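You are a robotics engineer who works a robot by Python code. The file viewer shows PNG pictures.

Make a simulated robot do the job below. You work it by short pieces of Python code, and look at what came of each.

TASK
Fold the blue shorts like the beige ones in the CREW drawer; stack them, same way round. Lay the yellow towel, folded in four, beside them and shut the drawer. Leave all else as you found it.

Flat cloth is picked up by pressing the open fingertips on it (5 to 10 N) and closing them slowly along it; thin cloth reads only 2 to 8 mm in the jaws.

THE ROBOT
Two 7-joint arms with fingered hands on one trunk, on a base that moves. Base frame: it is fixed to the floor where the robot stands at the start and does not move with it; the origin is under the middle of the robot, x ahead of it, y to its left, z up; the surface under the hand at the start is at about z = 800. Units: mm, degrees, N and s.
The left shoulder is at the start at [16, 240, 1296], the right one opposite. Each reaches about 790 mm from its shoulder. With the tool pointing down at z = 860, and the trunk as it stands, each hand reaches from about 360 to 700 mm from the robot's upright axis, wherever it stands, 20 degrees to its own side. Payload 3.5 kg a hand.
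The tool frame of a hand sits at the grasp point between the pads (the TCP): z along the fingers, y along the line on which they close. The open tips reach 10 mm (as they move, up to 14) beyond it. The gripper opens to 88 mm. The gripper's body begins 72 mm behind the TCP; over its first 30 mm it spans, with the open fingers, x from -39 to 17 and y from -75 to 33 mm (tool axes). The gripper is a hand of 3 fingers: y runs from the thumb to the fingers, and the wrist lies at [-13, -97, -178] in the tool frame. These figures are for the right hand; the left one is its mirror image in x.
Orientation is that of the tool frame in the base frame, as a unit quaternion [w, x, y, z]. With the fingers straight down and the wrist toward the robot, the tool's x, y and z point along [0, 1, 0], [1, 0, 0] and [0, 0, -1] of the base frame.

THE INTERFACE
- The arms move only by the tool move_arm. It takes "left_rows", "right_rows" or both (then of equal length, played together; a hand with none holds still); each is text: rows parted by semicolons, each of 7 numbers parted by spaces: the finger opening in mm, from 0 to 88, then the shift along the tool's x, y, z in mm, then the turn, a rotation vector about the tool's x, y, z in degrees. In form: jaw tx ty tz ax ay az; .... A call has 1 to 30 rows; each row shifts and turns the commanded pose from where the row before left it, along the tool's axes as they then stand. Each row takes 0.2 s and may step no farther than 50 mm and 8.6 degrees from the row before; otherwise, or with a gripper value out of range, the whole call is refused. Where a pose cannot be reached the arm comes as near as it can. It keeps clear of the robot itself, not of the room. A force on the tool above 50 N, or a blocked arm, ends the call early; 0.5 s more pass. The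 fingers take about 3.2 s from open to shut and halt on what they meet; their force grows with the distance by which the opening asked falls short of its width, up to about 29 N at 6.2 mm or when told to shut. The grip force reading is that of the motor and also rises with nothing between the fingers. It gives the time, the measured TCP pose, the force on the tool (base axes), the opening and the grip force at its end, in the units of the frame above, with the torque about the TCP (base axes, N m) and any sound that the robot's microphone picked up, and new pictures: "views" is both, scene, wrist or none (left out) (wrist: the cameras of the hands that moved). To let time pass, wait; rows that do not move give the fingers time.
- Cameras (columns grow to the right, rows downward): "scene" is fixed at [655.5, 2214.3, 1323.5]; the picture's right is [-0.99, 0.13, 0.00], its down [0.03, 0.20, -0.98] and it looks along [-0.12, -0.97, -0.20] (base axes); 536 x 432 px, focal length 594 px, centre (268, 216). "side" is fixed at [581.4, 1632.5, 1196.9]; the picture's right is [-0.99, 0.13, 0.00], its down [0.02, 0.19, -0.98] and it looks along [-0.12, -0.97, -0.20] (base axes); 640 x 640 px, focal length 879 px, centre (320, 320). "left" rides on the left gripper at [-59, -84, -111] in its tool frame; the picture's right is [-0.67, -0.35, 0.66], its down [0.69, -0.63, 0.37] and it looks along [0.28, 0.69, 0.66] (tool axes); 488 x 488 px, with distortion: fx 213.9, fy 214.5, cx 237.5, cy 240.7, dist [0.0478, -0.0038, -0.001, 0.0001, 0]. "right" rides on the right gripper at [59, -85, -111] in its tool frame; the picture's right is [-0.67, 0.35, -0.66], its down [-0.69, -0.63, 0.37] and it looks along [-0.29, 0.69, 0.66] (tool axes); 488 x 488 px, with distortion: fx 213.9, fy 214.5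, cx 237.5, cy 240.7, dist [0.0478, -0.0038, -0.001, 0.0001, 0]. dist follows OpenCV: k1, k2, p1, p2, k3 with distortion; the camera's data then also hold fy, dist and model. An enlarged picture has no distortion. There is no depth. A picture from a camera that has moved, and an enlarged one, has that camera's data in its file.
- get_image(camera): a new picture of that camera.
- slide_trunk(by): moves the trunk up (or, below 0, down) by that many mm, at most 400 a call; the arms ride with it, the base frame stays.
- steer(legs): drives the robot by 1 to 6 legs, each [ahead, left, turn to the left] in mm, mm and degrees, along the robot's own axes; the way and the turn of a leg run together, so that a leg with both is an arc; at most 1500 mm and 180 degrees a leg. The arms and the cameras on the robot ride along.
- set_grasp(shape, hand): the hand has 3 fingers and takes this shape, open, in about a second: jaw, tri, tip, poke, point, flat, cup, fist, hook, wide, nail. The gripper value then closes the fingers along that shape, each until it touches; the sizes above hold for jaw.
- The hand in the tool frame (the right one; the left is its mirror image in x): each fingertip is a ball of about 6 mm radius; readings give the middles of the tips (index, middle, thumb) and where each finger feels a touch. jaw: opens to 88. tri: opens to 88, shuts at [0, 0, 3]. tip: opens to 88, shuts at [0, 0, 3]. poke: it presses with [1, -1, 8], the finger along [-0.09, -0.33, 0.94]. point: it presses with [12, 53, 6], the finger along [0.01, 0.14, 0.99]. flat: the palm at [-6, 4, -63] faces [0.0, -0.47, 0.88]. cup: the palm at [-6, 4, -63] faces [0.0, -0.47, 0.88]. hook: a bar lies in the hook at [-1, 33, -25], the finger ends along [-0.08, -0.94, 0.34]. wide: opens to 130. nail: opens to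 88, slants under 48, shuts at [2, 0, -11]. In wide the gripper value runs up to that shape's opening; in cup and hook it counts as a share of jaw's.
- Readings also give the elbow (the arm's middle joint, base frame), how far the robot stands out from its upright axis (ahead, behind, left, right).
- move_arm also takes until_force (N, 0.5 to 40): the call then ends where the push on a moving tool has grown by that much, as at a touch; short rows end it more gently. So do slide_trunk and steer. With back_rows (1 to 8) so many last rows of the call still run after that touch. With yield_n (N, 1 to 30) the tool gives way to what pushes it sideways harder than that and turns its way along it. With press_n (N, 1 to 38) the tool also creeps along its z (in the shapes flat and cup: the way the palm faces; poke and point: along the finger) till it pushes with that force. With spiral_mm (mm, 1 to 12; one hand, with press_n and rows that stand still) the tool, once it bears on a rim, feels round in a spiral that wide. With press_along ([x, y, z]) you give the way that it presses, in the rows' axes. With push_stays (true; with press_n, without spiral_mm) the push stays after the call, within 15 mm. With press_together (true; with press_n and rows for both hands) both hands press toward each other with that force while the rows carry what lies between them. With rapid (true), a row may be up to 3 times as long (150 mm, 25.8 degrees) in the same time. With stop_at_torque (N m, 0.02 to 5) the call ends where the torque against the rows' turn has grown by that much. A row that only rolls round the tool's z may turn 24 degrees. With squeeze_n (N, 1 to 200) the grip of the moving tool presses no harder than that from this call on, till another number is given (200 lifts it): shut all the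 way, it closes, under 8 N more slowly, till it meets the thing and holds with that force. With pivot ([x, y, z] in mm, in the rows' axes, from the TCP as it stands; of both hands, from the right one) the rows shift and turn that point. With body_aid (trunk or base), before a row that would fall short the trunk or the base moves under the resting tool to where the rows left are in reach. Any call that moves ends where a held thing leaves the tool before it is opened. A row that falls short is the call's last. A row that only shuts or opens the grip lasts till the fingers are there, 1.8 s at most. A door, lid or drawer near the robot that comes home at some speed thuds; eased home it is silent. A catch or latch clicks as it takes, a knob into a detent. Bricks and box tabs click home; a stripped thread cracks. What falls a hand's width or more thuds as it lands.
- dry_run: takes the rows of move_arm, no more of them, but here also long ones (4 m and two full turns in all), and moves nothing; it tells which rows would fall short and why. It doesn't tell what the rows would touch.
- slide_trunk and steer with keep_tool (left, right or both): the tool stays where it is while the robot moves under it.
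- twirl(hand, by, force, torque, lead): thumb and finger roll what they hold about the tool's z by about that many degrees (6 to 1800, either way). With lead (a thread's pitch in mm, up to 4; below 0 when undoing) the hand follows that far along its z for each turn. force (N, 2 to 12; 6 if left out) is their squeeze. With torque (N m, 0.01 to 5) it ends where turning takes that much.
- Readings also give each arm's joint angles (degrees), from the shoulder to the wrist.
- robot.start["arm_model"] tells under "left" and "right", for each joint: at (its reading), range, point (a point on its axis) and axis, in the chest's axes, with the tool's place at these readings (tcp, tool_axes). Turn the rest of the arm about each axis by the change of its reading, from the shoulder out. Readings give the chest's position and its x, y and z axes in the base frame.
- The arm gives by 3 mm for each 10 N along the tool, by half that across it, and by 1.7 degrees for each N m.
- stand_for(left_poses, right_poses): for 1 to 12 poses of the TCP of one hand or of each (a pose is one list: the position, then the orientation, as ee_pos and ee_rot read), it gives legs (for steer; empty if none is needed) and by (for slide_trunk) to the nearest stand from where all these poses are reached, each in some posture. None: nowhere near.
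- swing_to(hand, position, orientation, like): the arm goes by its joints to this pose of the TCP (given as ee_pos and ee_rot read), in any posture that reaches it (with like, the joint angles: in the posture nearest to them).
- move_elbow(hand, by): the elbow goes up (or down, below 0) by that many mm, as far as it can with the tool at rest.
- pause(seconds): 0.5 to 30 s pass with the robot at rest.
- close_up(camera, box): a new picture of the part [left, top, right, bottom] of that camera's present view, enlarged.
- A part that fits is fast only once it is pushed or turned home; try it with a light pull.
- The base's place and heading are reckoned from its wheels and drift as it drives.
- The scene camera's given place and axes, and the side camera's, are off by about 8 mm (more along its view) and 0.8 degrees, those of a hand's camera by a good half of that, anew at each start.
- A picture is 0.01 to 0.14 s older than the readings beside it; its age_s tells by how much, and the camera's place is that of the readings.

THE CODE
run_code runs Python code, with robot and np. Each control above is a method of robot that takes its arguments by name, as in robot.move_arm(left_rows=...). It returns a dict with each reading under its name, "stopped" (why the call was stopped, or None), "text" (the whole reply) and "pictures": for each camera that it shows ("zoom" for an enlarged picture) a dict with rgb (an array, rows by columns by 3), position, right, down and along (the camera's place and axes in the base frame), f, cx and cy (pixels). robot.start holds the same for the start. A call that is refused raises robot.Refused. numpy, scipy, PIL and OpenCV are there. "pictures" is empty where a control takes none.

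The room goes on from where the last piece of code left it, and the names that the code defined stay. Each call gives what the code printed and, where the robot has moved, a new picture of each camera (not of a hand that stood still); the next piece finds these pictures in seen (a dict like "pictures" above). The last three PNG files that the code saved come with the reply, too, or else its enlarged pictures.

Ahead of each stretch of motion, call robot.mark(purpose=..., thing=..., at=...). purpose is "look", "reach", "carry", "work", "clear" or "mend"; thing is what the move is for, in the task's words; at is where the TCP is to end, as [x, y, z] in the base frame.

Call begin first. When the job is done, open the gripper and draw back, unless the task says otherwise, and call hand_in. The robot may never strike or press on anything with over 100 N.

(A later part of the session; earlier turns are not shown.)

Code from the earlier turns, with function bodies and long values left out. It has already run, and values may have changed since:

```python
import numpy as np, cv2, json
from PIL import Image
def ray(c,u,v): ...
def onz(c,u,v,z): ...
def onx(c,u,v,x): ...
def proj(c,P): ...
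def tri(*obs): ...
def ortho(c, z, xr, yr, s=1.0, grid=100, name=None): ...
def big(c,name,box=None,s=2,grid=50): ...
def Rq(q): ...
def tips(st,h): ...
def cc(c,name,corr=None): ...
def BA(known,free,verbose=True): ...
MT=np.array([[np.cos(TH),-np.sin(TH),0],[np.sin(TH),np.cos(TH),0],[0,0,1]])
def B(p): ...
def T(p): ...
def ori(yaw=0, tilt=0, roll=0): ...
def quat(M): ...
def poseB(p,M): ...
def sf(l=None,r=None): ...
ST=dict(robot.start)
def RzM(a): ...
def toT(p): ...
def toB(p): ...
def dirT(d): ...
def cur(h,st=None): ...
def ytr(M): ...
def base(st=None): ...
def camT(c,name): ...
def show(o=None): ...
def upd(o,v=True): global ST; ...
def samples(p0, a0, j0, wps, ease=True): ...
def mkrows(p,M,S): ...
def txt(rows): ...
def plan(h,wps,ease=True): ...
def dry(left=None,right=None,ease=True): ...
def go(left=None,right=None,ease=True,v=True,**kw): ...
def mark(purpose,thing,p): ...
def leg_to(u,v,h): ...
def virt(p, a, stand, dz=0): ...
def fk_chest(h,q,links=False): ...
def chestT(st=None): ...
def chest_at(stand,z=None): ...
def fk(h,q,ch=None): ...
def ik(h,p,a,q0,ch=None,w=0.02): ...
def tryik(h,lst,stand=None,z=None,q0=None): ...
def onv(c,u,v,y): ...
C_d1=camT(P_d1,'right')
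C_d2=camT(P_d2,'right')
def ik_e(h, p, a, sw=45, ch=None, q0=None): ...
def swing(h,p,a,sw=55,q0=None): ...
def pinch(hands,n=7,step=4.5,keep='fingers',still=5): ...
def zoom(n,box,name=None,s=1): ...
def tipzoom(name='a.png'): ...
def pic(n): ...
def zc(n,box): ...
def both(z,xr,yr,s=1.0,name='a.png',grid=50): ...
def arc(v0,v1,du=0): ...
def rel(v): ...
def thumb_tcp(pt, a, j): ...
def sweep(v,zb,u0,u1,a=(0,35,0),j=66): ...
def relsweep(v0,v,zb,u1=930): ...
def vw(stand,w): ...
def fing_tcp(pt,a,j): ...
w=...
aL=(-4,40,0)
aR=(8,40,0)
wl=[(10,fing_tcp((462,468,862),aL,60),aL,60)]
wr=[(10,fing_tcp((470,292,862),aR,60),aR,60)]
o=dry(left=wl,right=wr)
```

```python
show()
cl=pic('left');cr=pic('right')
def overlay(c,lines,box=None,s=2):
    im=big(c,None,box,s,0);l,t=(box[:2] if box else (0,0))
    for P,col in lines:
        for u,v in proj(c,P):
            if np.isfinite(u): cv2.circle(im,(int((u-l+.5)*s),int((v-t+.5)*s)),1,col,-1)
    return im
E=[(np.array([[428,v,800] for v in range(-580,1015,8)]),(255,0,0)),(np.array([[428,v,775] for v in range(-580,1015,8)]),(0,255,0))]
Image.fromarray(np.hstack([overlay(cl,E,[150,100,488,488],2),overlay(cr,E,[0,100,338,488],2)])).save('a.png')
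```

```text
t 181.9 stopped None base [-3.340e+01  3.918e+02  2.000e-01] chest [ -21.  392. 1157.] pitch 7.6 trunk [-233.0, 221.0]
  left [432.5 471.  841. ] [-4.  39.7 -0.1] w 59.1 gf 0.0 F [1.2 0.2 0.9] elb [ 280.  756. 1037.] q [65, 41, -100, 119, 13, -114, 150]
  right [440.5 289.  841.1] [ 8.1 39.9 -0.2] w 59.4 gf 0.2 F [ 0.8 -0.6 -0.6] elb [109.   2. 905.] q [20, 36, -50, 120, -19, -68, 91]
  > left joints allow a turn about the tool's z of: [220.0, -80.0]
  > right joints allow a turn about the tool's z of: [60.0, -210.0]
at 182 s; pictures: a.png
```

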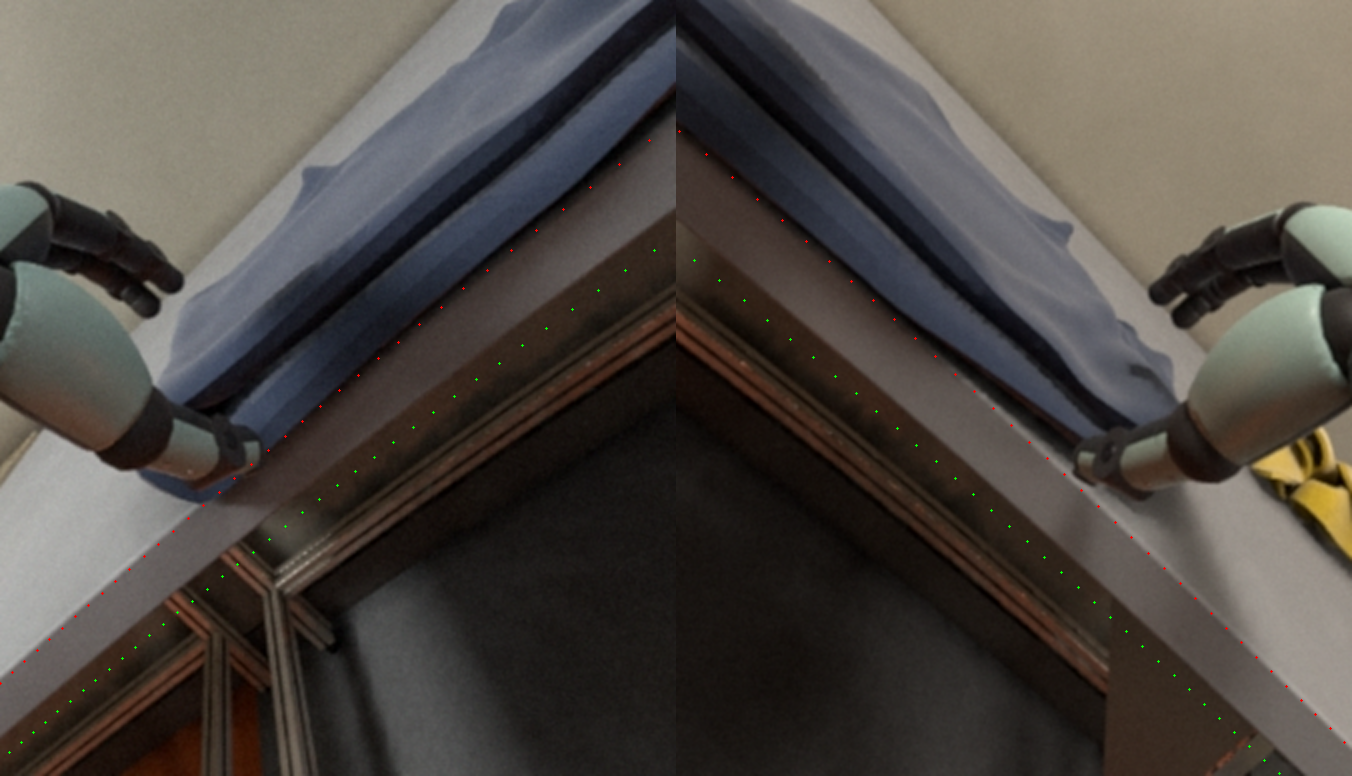

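```python
aL=(-4,40,0);aR=(8,40,0)
mark('reach','blue shorts',fing_tcp((432,292,818),aR,60))
go(left=[(5,fing_tcp((463,468,823),aL,60),aL,60)],right=[(5,fing_tcp((470,292,823),aR,60),aR,60)],v=False)
pl,_=cur('left');pr,_=cur('right')
s40,c40=np.sin(np.radians(40)),np.cos(np.radians(40))
o=go(left=[(4,pl,None,60),(7,pl+[-31,0,0],None,60)],right=[(4,pr,None,60),(7,pr+[-38,0,0],None,60)],ease=None,press_n=6,press_along=[0,-s40,c40])
print((tips(ST,'left')@MT).round(1),(tips(ST,'right')@MT).round(1))
cl=pic('left');cr=pic('right')
Image.fromarray(np.hstack([overlay(cl,E,[150,100,488,488],2),overlay(cr,E,[0,100,338,488],2)])).save('a.png')
cs=zc('side',[120,280,330,460]);big(cs,'c.png',s=1.5,grid=0)
```

```text
t 186.2 stopped None base [-3.340e+01  3.918e+02  2.000e-01] chest [ -22.  392. 1156.] pitch 7.6 trunk [-233.0, 221.0]
  left [402.3 470.1 795.4] [-4.2 40.1  0. ] w 60.1 gf 0.2 F [2.3 0.4 3. ] elb [252. 754. 990.] q [56, 38, -100, 115, 3, -114, 149]
  right [403.  287.4 791.3] [ 8.  40.7 -0. ] w 60.4 gf 0.0 F [4.1 0.6 3.8] elb [ 69.   3. 894.] q [13, 35, -54, 116, -34, -64, 99]
  > left joints allow a turn about the tool's z of: [140.0, -90.0]
  > right joints allow a turn about the tool's z of: [70.0, -150.0]
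[[431.2 463.  815.8]
 [432.7 477.7 816.2]
 [376.  471.7 769.5]] [[432.  296.6 812.9]
 [434.5 283.1 812.9]
 [376.6 284.2 764.9]]
at 186 s; pictures: scene, right, left, side, a.png, c.png
```

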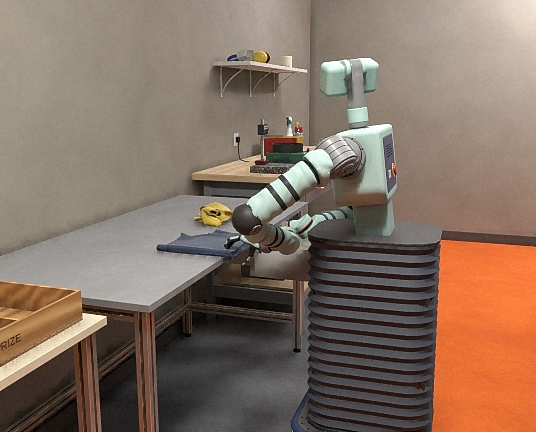

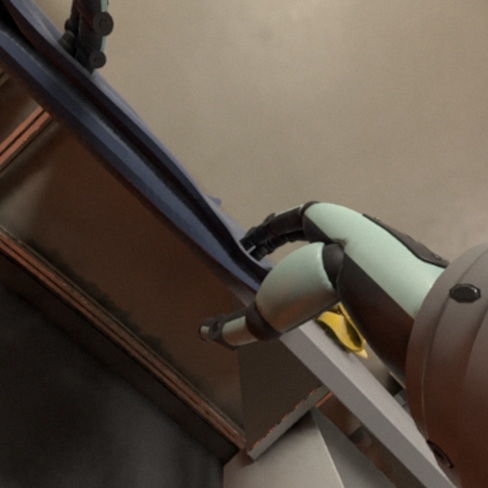

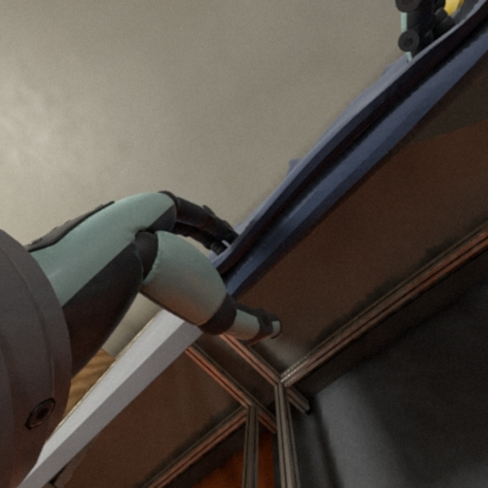

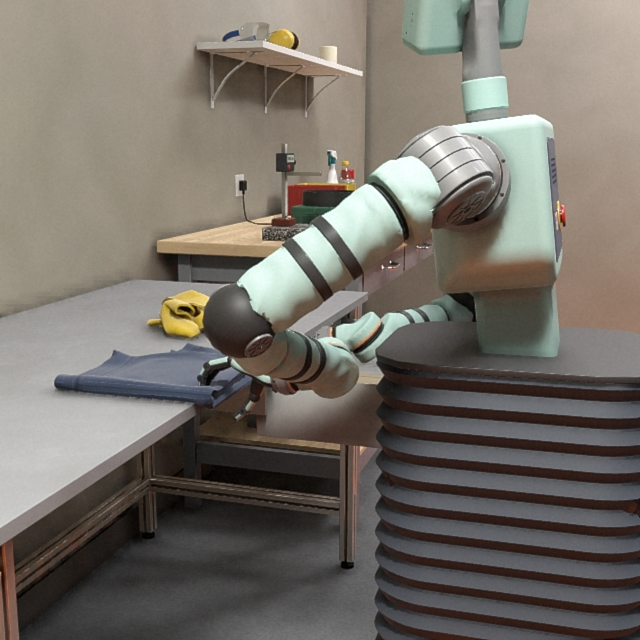

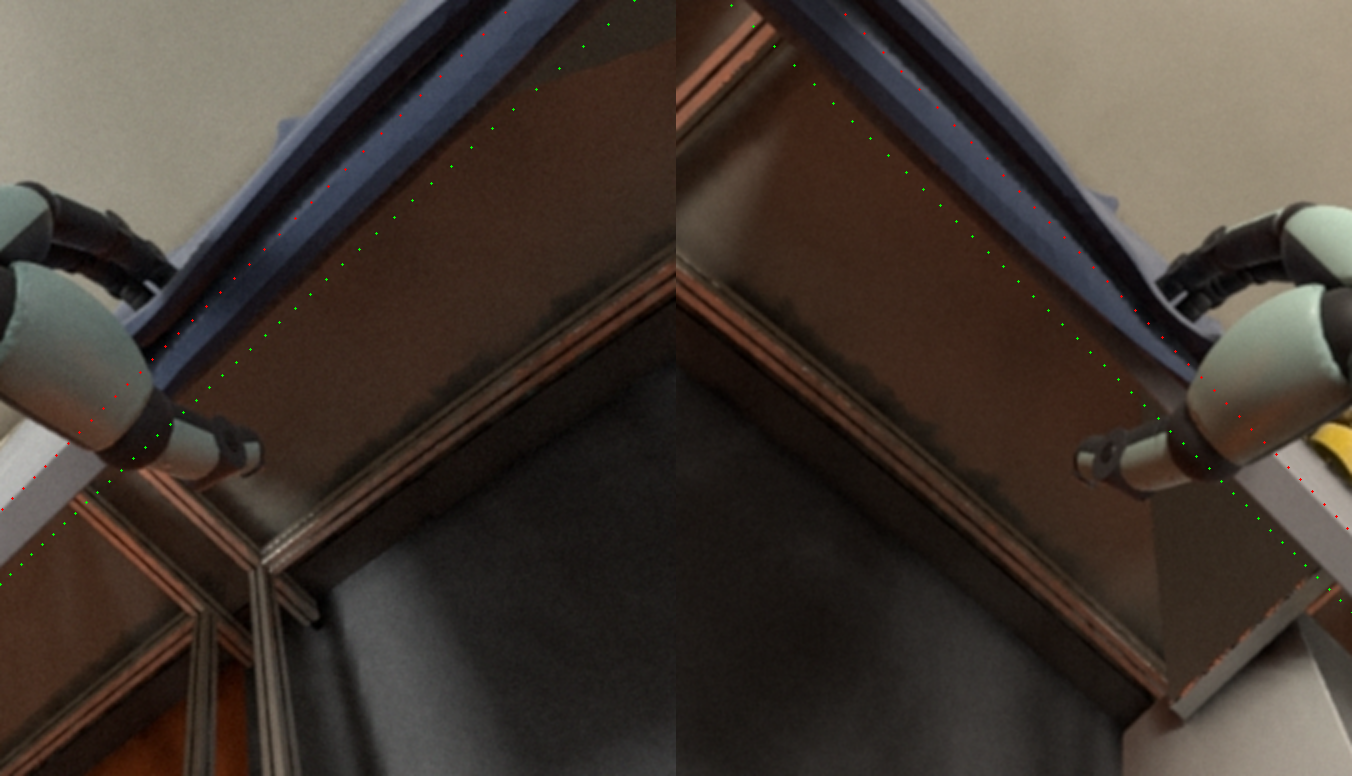

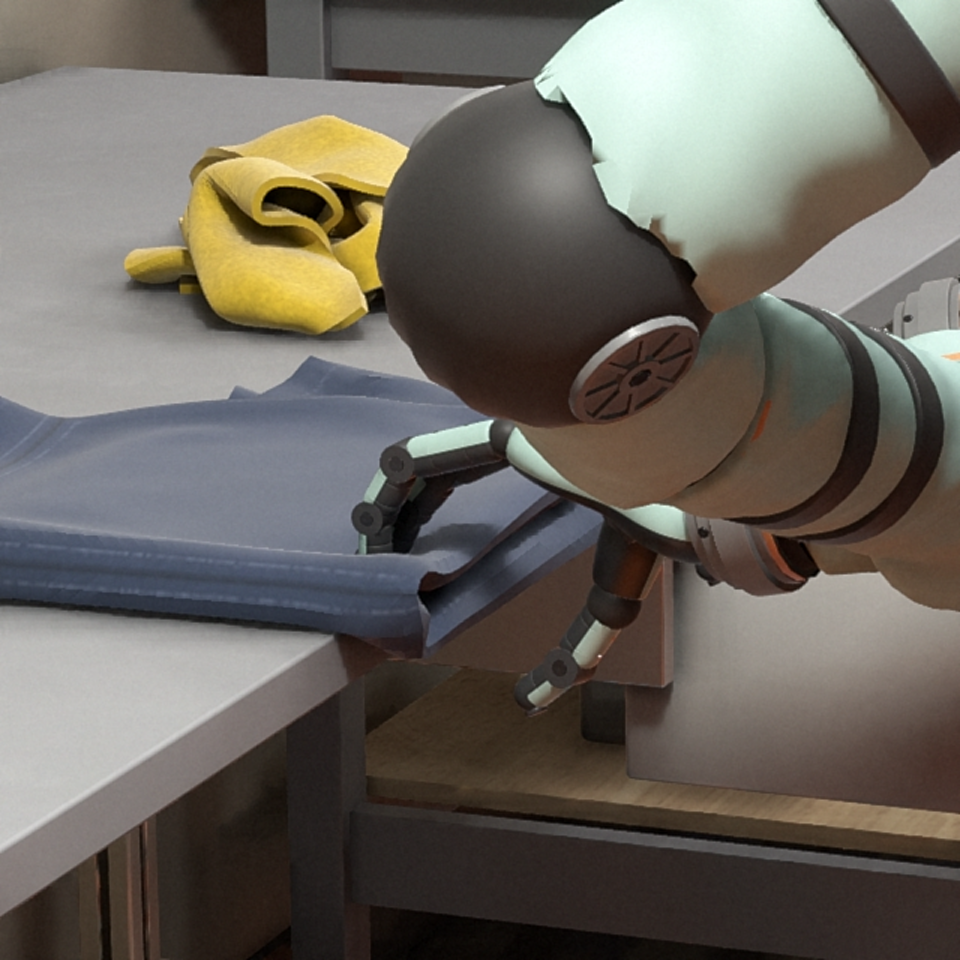

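```python
aL2=(-4,54,0);aR2=(8,54,0)
wl=[(5,fing_tcp((431,470,817),aL2,36),aL2,36),(7,fing_tcp((424,470,819),aL2,8),aL2,0),(3,None,None,0)]
wr=[(5,fing_tcp((431,290,814),aR2,36),aR2,36),(7,fing_tcp((424,290,816),aR2,8),aR2,0),(3,None,None,0)]
o=dry(left=wl,right=wr)
if 'every row is in reach' in o['text']:
    go(left=wl,right=wr)
    print((tips(ST,'left')@MT).round(1),(tips(ST,'right')@MT).round(1))
    tipzoom('a.png')
    cs=zc('side',[120,280,330,460]);big(cs,'c.png',s=1.5,grid=0)
```

```text
left 15 max step 3.5 3.8
right 15 max step 3.4 3.7
every row is in reach
left fingertips at the last pose, as now bent (base frame): [[592.0, 240.0, 841.0], [599.0, 253.0, 841.0], [557.0, 265.0, 781.0]]
right fingertips at the last pose, as now bent (base frame): [[523.0, 88.0, 836.0], [519.0, 75.0, 836.0], [479.0, 96.0, 777.0]]
t 190.0 stopped None base [-3.350e+01  3.918e+02  2.000e-01] chest [ -22.  392. 1156.] pitch 7.6 trunk [-233.0, 221.0]
  left [416.2 470.4 813.4] [-4.3 54.1  0.2] w 9.2 gf 29.1 F [0.1 1.9 3.2] elb [239. 752. 972.] q [52, 36, -99, 109, -11, -117, 152]
  right [415.5 288.8 808.3] [ 7.9 53.2  0.2] w 3.6 gf 29.0 F [1.4 0.8 0.1] elb [ 64.  11. 888.] q [12, 33, -54, 110, -56, -60, 112]
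  > left_mean force: [0.88, 1.27, 2.78]
  > right_mean force: [1.11, -0.09, -0.74]
  > left joints allow a turn about the tool's z of: [180.0, -80.0]
  > right joints allow a turn about the tool's z of: [70.0, -200.0]
[[425.8 463.9 821.3]
 [426.  478.1 821.6]
 [413.4 469.7 809.2]] [[432.1 296.  827.3]
 [430.3 281.4 816.7]
 [416.8 290.4 806.9]]
at 191 s; pictures: scene, right, left, side, a.png, c.png
```

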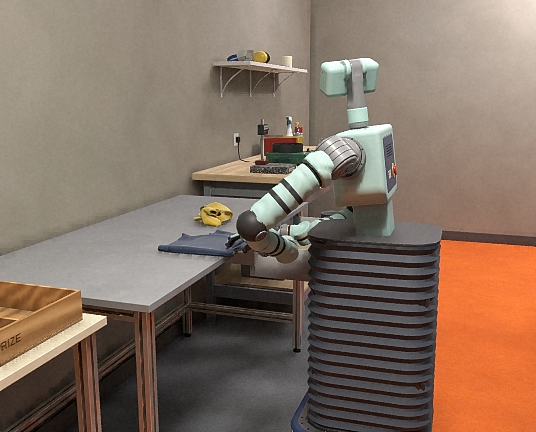

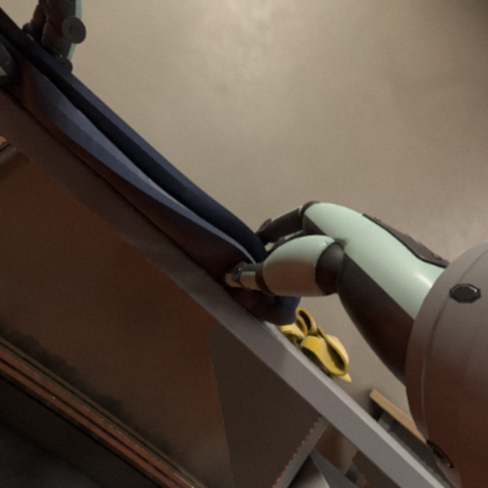

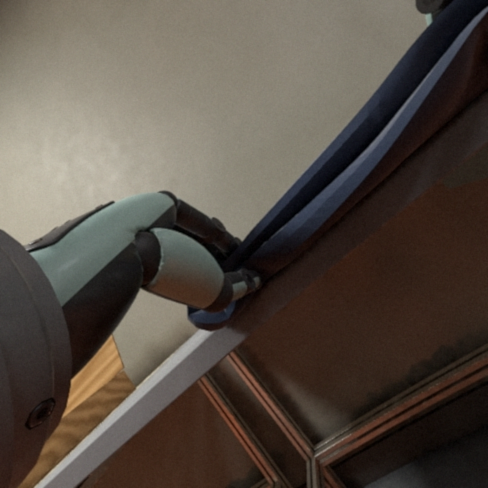

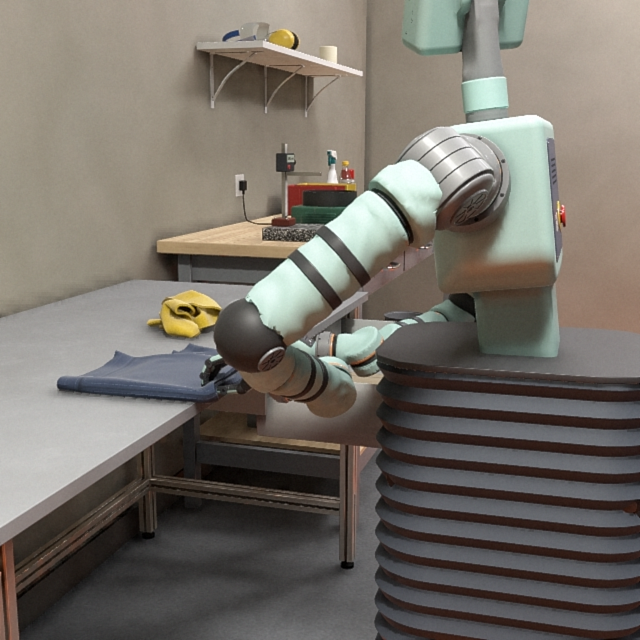

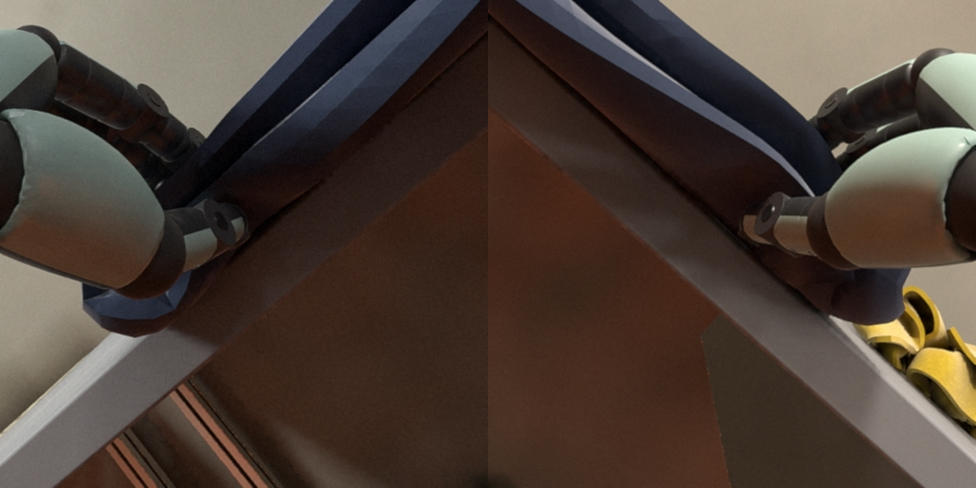

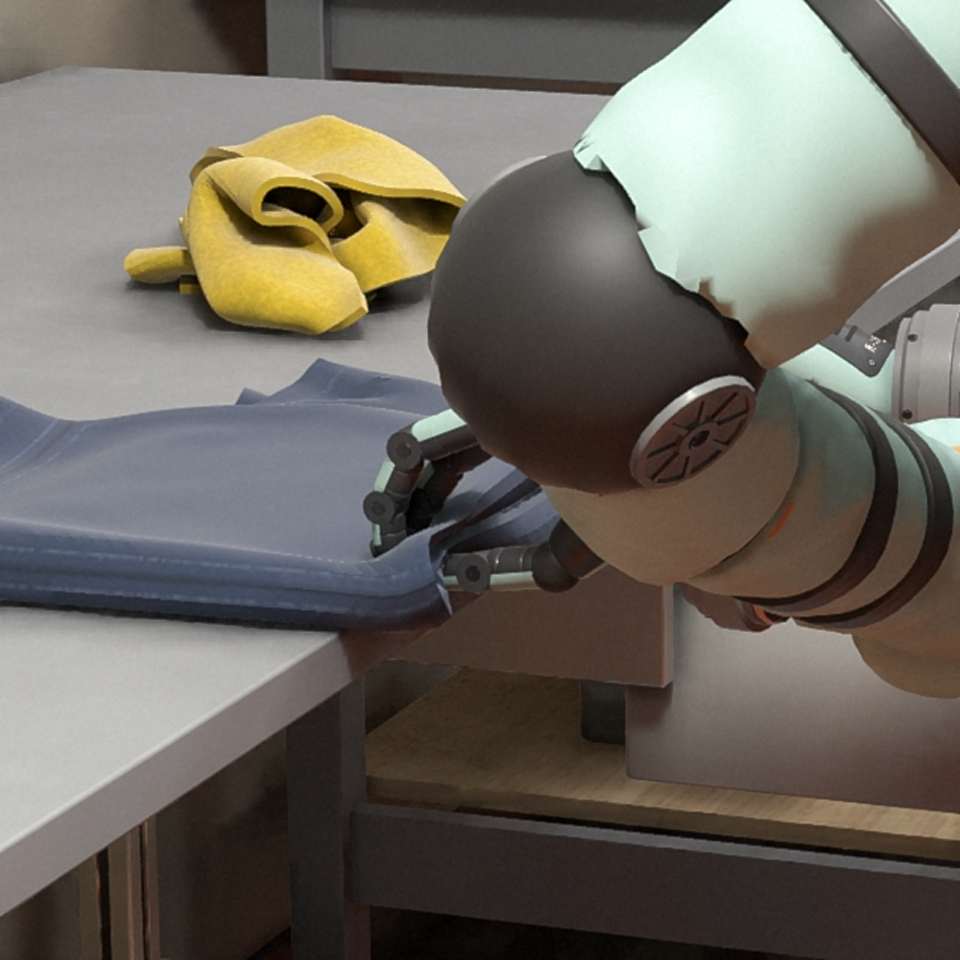

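```python
pl,_=cur('left');pr,_=cur('right')
def pair(n,c,tilt,yaw=0,roll=0,j=0,sep=181.5,toe=(-4,8)):
    d=RzM(yaw)@np.array([0,sep/2,0]);c=np.array(c,float)
    return (n,c+d,(yaw+toe[0],tilt,roll),j),(n,c-d,(yaw+toe[1],tilt,roll),j)
def zip2(L): return [x[0] for x in L],[x[1] for x in L]
wl,wr=zip2([pair(5,(425,380,880),50),pair(6,(485,380,1005),42),pair(5,(525,380,1072),36)])
o=dry(left=wl,right=wr)
def sim_leg(lg,b=None):
    b=base() if b is None else b;out=[]
    for s in np.linspace(0,1,21):
        a=np.radians(lg[2]*s)
        V=np.array([[np.sin(a),-(1-np.cos(a))],[1-np.cos(a),np.sin(a)]])/a if abs(a)>1e-6 else np.eye(2)
        d=RzM(b[2])[:2,:2]@V@(np.array(lg[:2])*s);out.append([b[0]+d[0],b[1]+d[1],b[2]+lg[2]*s])
    return np.array(out)
COL=np.array([[178,130],[130,185],[-180,185],[-240,130],[-240,-130],[-180,-185],[130,-185],[178,-130]],float)
def clearance(path):
    m1=m2=1e9
    for u,v,h in path:
        C=COL@RzM(h)[:2,:2].T+[u,v]
        C=np.vstack([C*(1-t)+np.roll(C,1,0)*t for t in np.linspace(0,1,10)])
        m1=min(m1,428-C[:,0].max())
        dx=np.maximum(-20-C[:,0],0);dy=np.maximum(C[:,1]-125,0);m2=min(m2,np.hypot(dx,dy).min())
    return round(m1),round(m2)
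for tgt in [(200,375,-90),(190,400,-90)]: print(tgt,leg_to(*tgt),clearance(sim_leg(leg_to(*tgt))))
if 'every row is in reach' in o['text']:
    mark('carry','blue shorts',(183,-95,690))
    go(left=wl,right=wr)
    cs=zc('side',[40,130,360,450]);big(cs,'c.png',s=1.5,grid=0)
    cn=zc('scene',[140,120,300,280]);big(cn,'b.png',s=2,grid=0)
```

```text
left 16 max step 26.0 1.5
right 16 max step 25.8 1.5
every row is in reach
left fingertips at the last pose, as now bent (base frame): [[681.0, 202.0, 1076.0], [687.0, 214.0, 1076.0], [669.0, 211.0, 1068.0]]
right fingertips at the last pose, as now bent (base frame): [[616.0, 45.0, 1082.0], [608.0, 30.0, 1076.0], [601.0, 47.0, 1072.0]]
(200, 375, -90) [196.95758765068825, 169.93225302582653, -90.2] (42, 72)
(190, 400, -90) [169.47613702569643, 181.76683406266363, -90.2] (53, 81)
t 194.7 stopped None base [-3.350e+01  3.918e+02  2.000e-01] chest [ -20.  392. 1156.] pitch 7.7 trunk [-233.0, 221.0]
  left [ 524.7  472.  1071.6] [-3.9 36.2  0.1] w 6.9 gf 29.1 F [ 1.3 -0.3 -1.5] elb [ 298.  781. 1161.] q [84, 53, -69, 124, 47, -101, 120]
  right [ 524.3  289.2 1071.4] [ 8.1 36.2 -0. ] w 0.0 gf 28.9 F [-0.9  1.2 -2.8] elb [249.  54. 972.] q [48, 29, -24, 125, 36, -101, 72]
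  > left joints allow a turn about the tool's z of: [70.0, -40.0]
  > right joints allow a turn about the tool's z of: [70.0, -300.0]
at 196 s; pictures: scene, right, left, side, c.png, b.png
```

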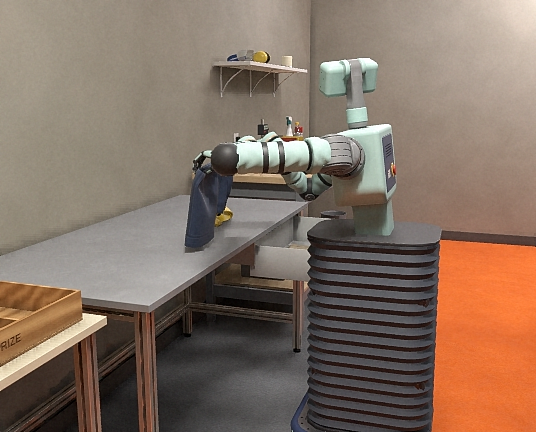

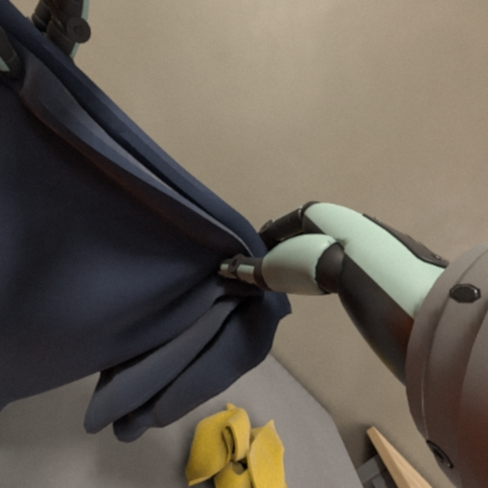

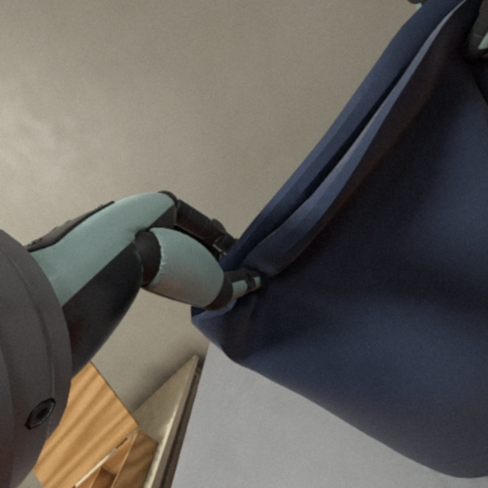

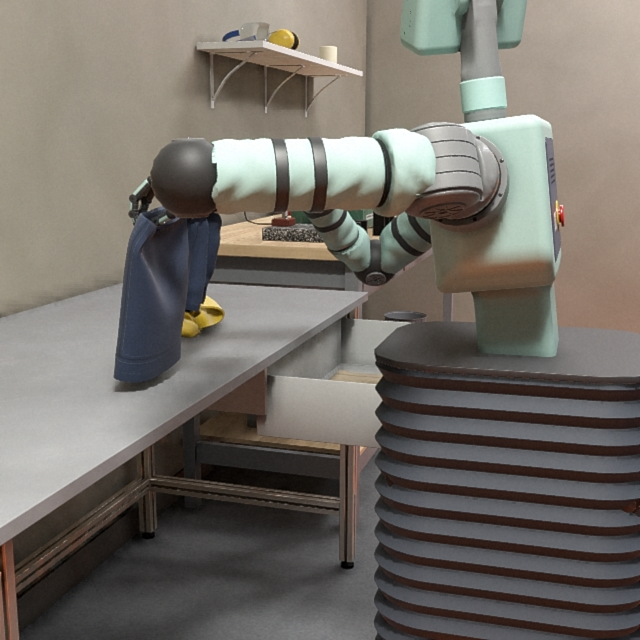

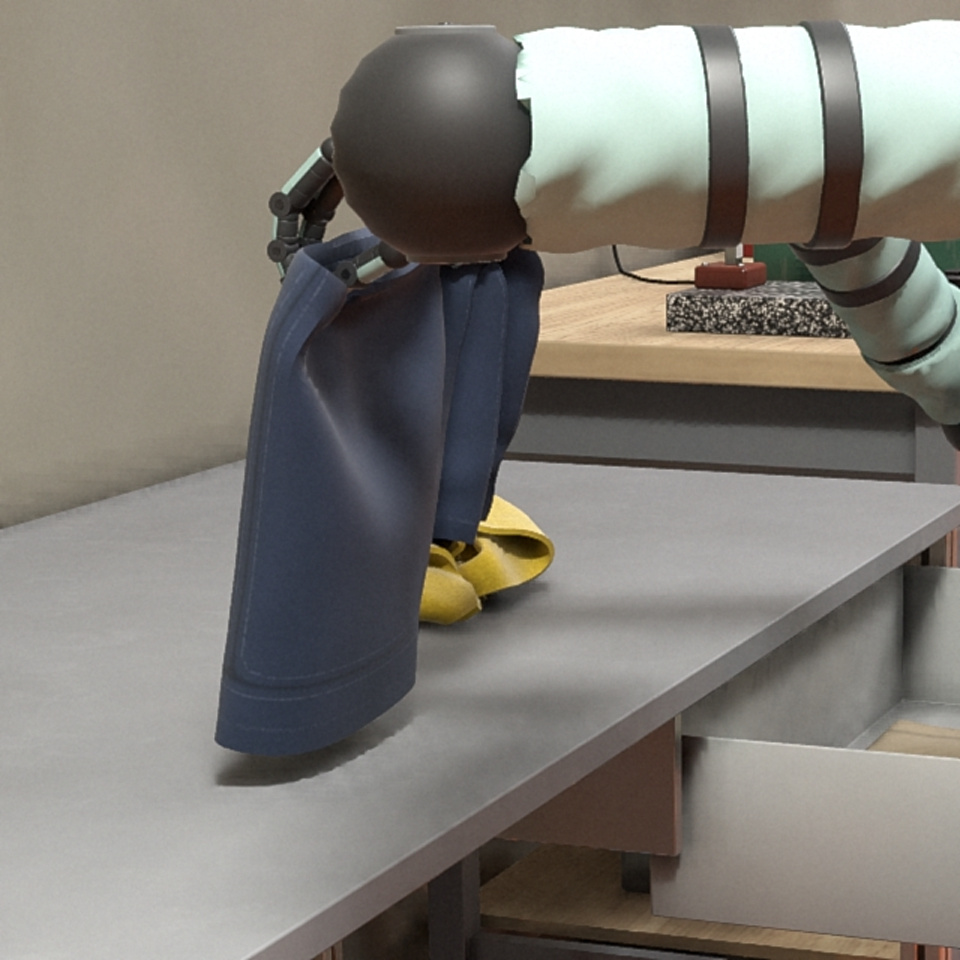

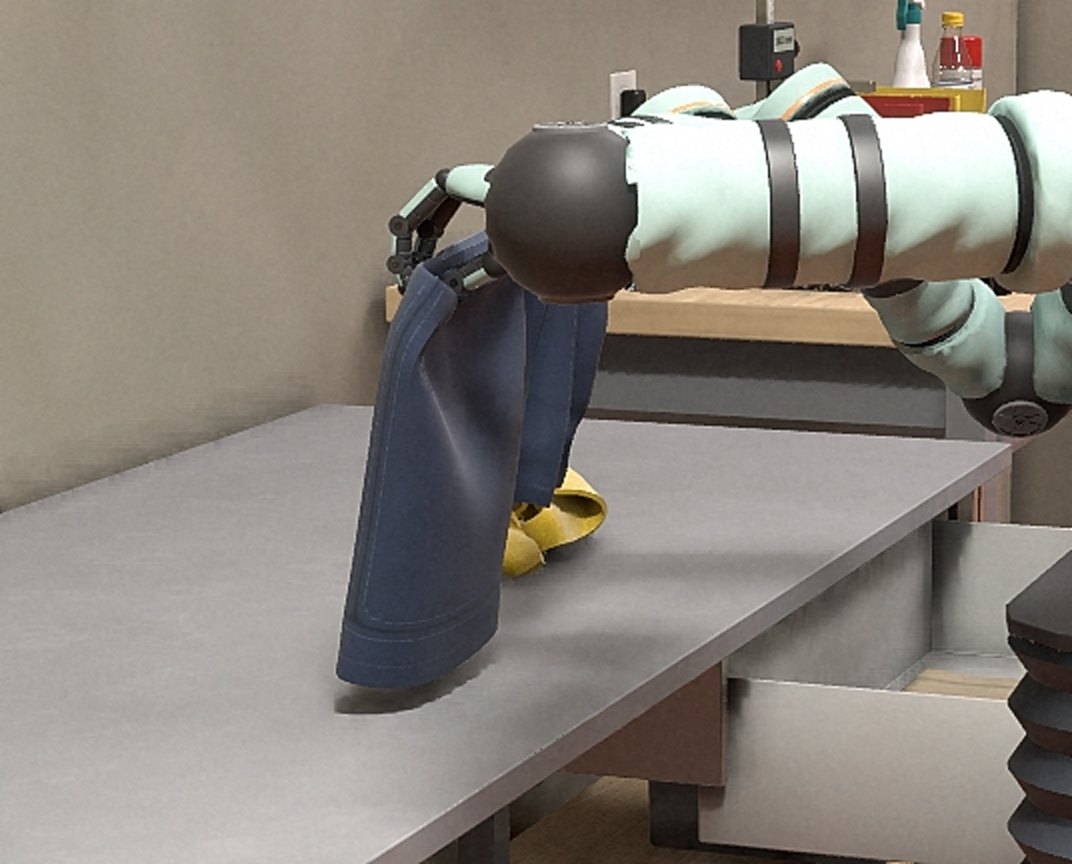

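```python
o=upd(robot.steer(legs=[leg_to(200,380,-90)]))
cl=pic('left');cr=pic('right')
a=ortho(cl,643,(0,500),(-560,180),1.0,50);b=ortho(cr,643,(0,500),(-560,180),1.0,50)
Image.fromarray(np.vstack([a,b])).save('a.png')
cn=zc('scene',[200,120,400,320]);big(cn,'b.png',s=2,grid=0)
```

```text
t 201.2 stopped None base [191.8 373.4 -92.4] chest [ 194.  363. 1156.] pitch 7.7 trunk [-233.0, 221.0]
  left [ 248.1 -185.3 1071.7] [-96.4  36.2  -0.1] w 3.6 gf 29.5 F [-0.  -0.4  0.4] elb [ 568.   27. 1161.] q [84, 53, -69, 124, 47, -101, 120]
  right [  66.4 -175.7 1071.9] [-84.4  36.3   0. ] w 0.7 gf 28.7 F [ 1.6 -2.1 -2.3] elb [-156.  109.  972.] q [48, 29, -24, 125, 36, -101, 72]
  > cut short: leg 1
at 202 s; pictures: scene, right, left, side, a.png, b.png
```

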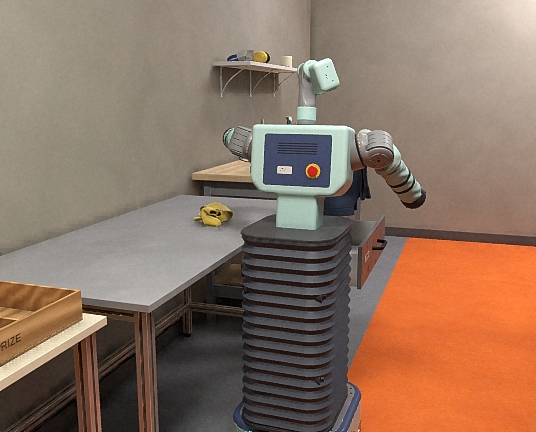

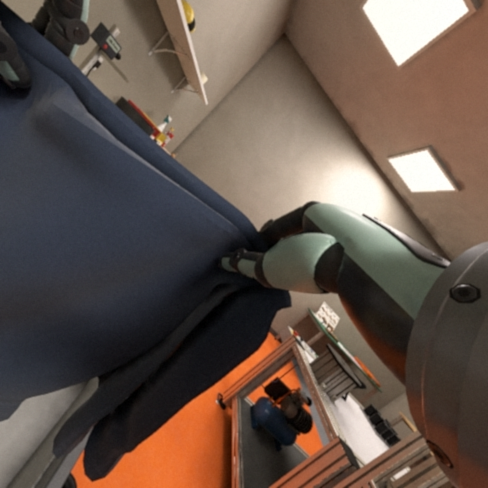

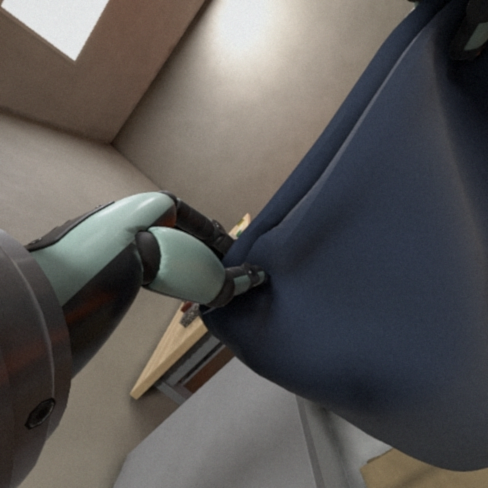

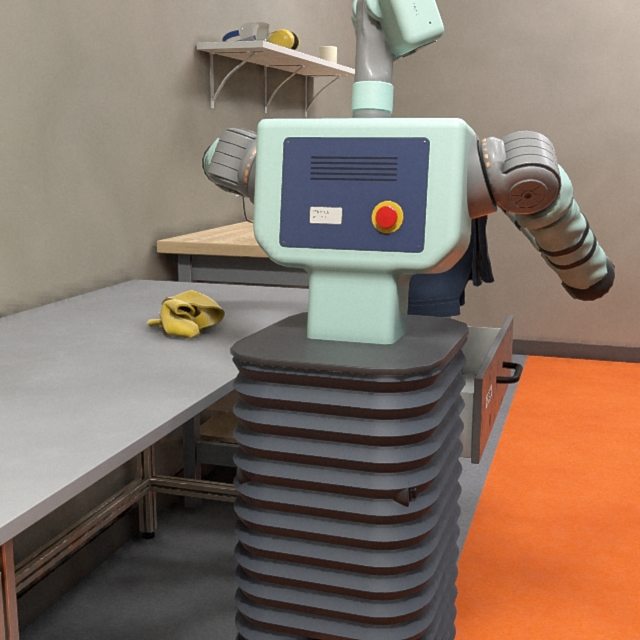

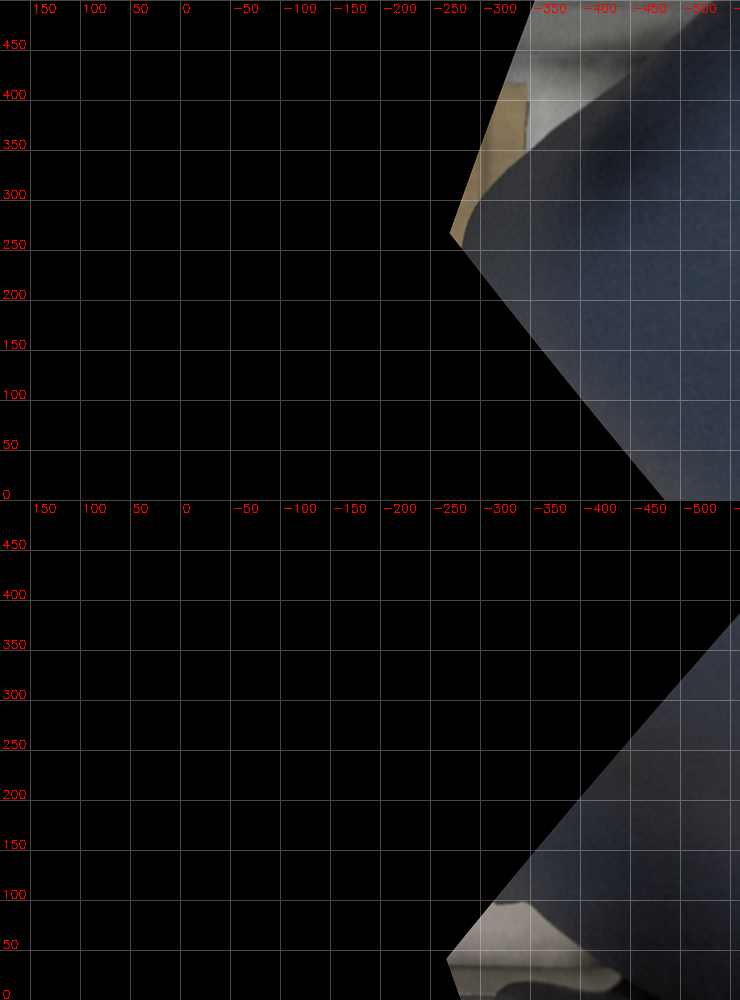

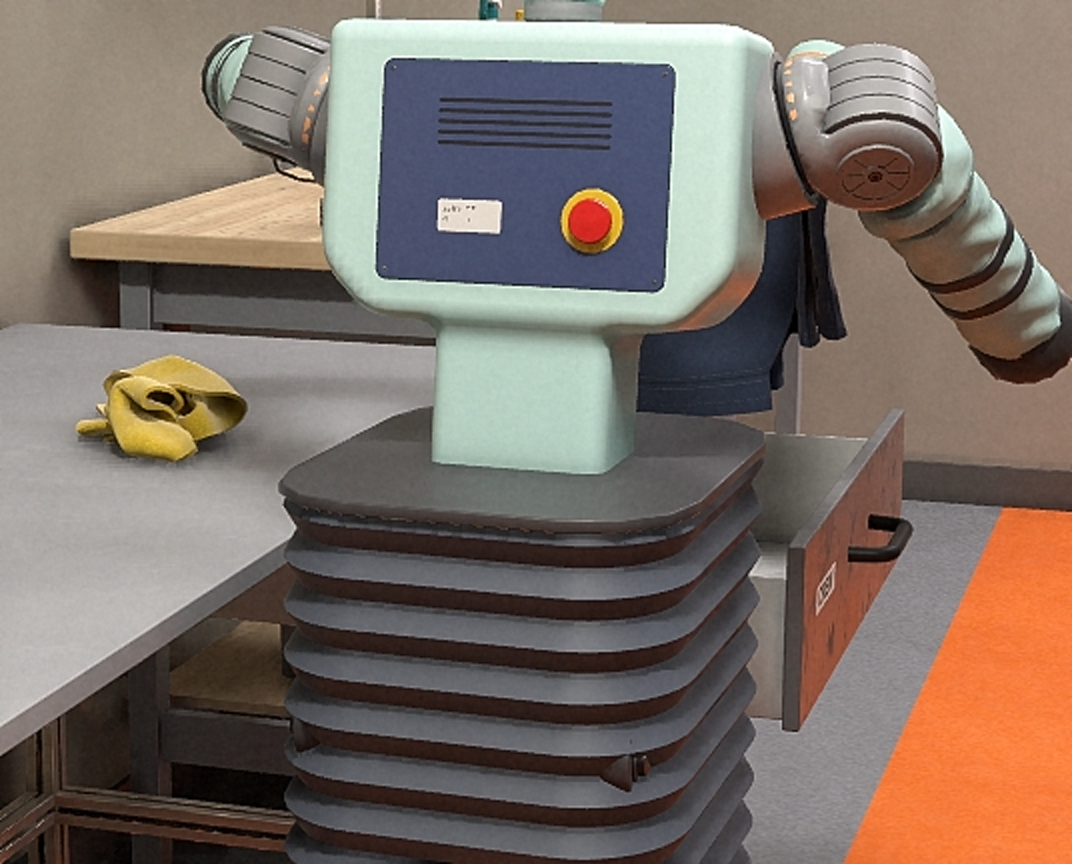

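```python
def seg(a,b,n=60): return np.linspace(np.array(a,float),np.array(b,float),n)
BEIGE=np.array([[434,-73,643],[434,-339,643],[244,-338,643],[241,-302,643],[160,-74,640],[434,-73,643]],float)
def known_lines():
    L=[(seg((428,-585,800),(428,1015,800),200),(255,0,0)),(seg((428,-585,800),(1140,-585,800)),(255,0,0)),(seg((1140,-585,800),(1140,1015,800),200),(255,0,0))]
    L+=[(seg(BEIGE[i],BEIGE[i+1],25),(0,255,0)) for i in range(5)]
    L+=[(seg((28,-517,774),(28,123,774)),(0,255,255)),(seg((46,-517,774),(46,123,774)),(0,255,255))]
    L+=[(seg((481,-501,622),(481,107,622)),(255,0,255)),(seg((47,-501,622),(481,-501,622)),(255,0,255)),(seg((47,107,622),(481,107,622)),(255,0,255)),(seg((47,-501,622),(47,107,622)),(255,0,255))]
    return L
RAWL=robot.get_image(camera='left')['pictures']['left'];RAWR=robot.get_image(camera='right')['pictures']['right']
a=overlay(camT(RAWL,'left'),known_lines(),[100,330,488,488],3)
b=overlay(camT(RAWR,'right'),known_lines(),[0,330,388,488],3)
Image.fromarray(np.vstack([a,b])).save('a.png')
big(RAWL,'b.png',[100,330,488,488],3,20)
```

```text
at 203 s; pictures: a.png, b.png
```

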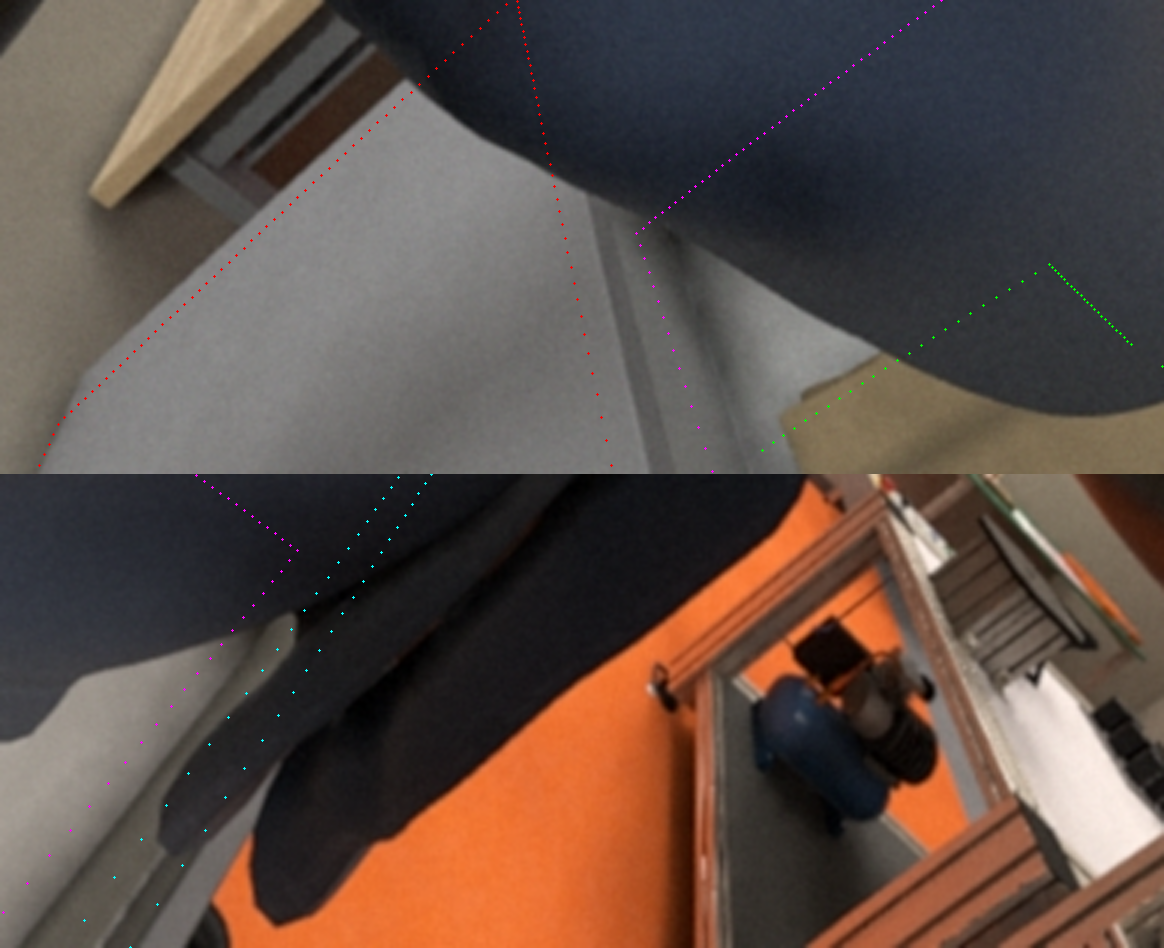

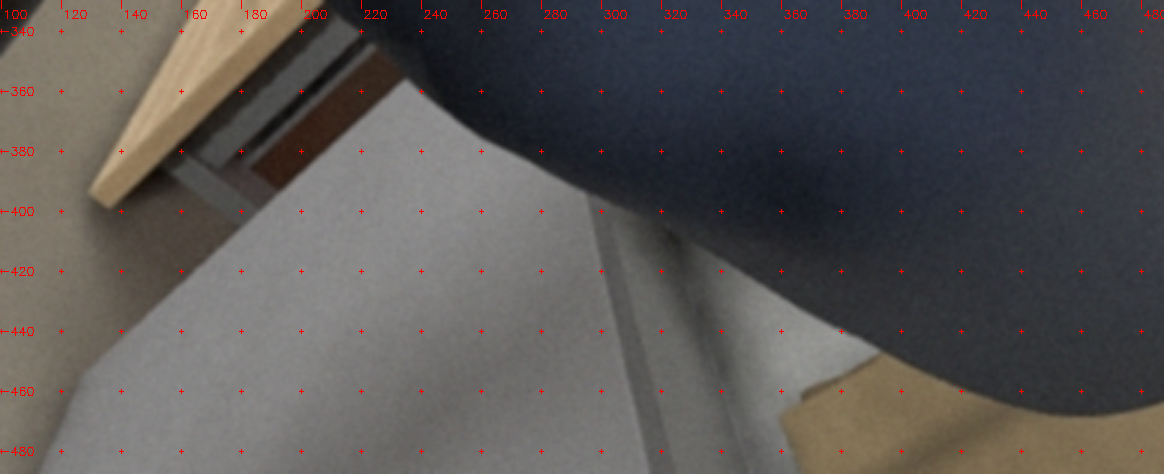

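```python
c=camT(RAWL,'left')
for uv in [(295,394),(305,440),(316,486)]: print('edge',onz(c,*uv,800).round(1))
for uv in [(235,356),(180,404),(128,454)]: print('end',onz(c,*uv,800).round(1))
print('beige',onz(c,359,468,643).round(1),onz(c,366,486,643).round(1))
for uv in [(128,454),(112,486)]: print('back',onz(c,*uv,800).round(1))
# what the earlier hand pictures gave for the table's right end
print([onz(C_d1,*uv,800).round(1) for uv in [(380,101),(375,150),(368,205)]],[onz(C_d2,*uv,800).round(1) for uv in [(373,125),(365,190),(350,345)]])
```

```text
edge [ 406.  -373.7  800. ]
edge [ 408.9 -303.8  800. ]
edge [ 409.5 -255.2  800. ]
end [ 580.9 -607.9  800. ]
end [ 849.  -624.4  800. ]
end [1125.7 -622.8  800. ]
beige [ 416.4 -346.9  643. ] [ 417.3 -324.8  643. ]
back [1125.7 -622.8  800. ]
back [1140.7 -550.2  800. ]
[array([1143.2, -590.7,  800. ]), array([ 845.4, -595.3,  800. ]), array([ 599.4, -590.3,  800. ])] [array([1147.6, -590.3,  800. ]), array([ 833.8, -593.4,  800. ]), array([ 428.3, -598.6,  800. ])]
at 203 s; pictures: none, as the robot has not moved
```

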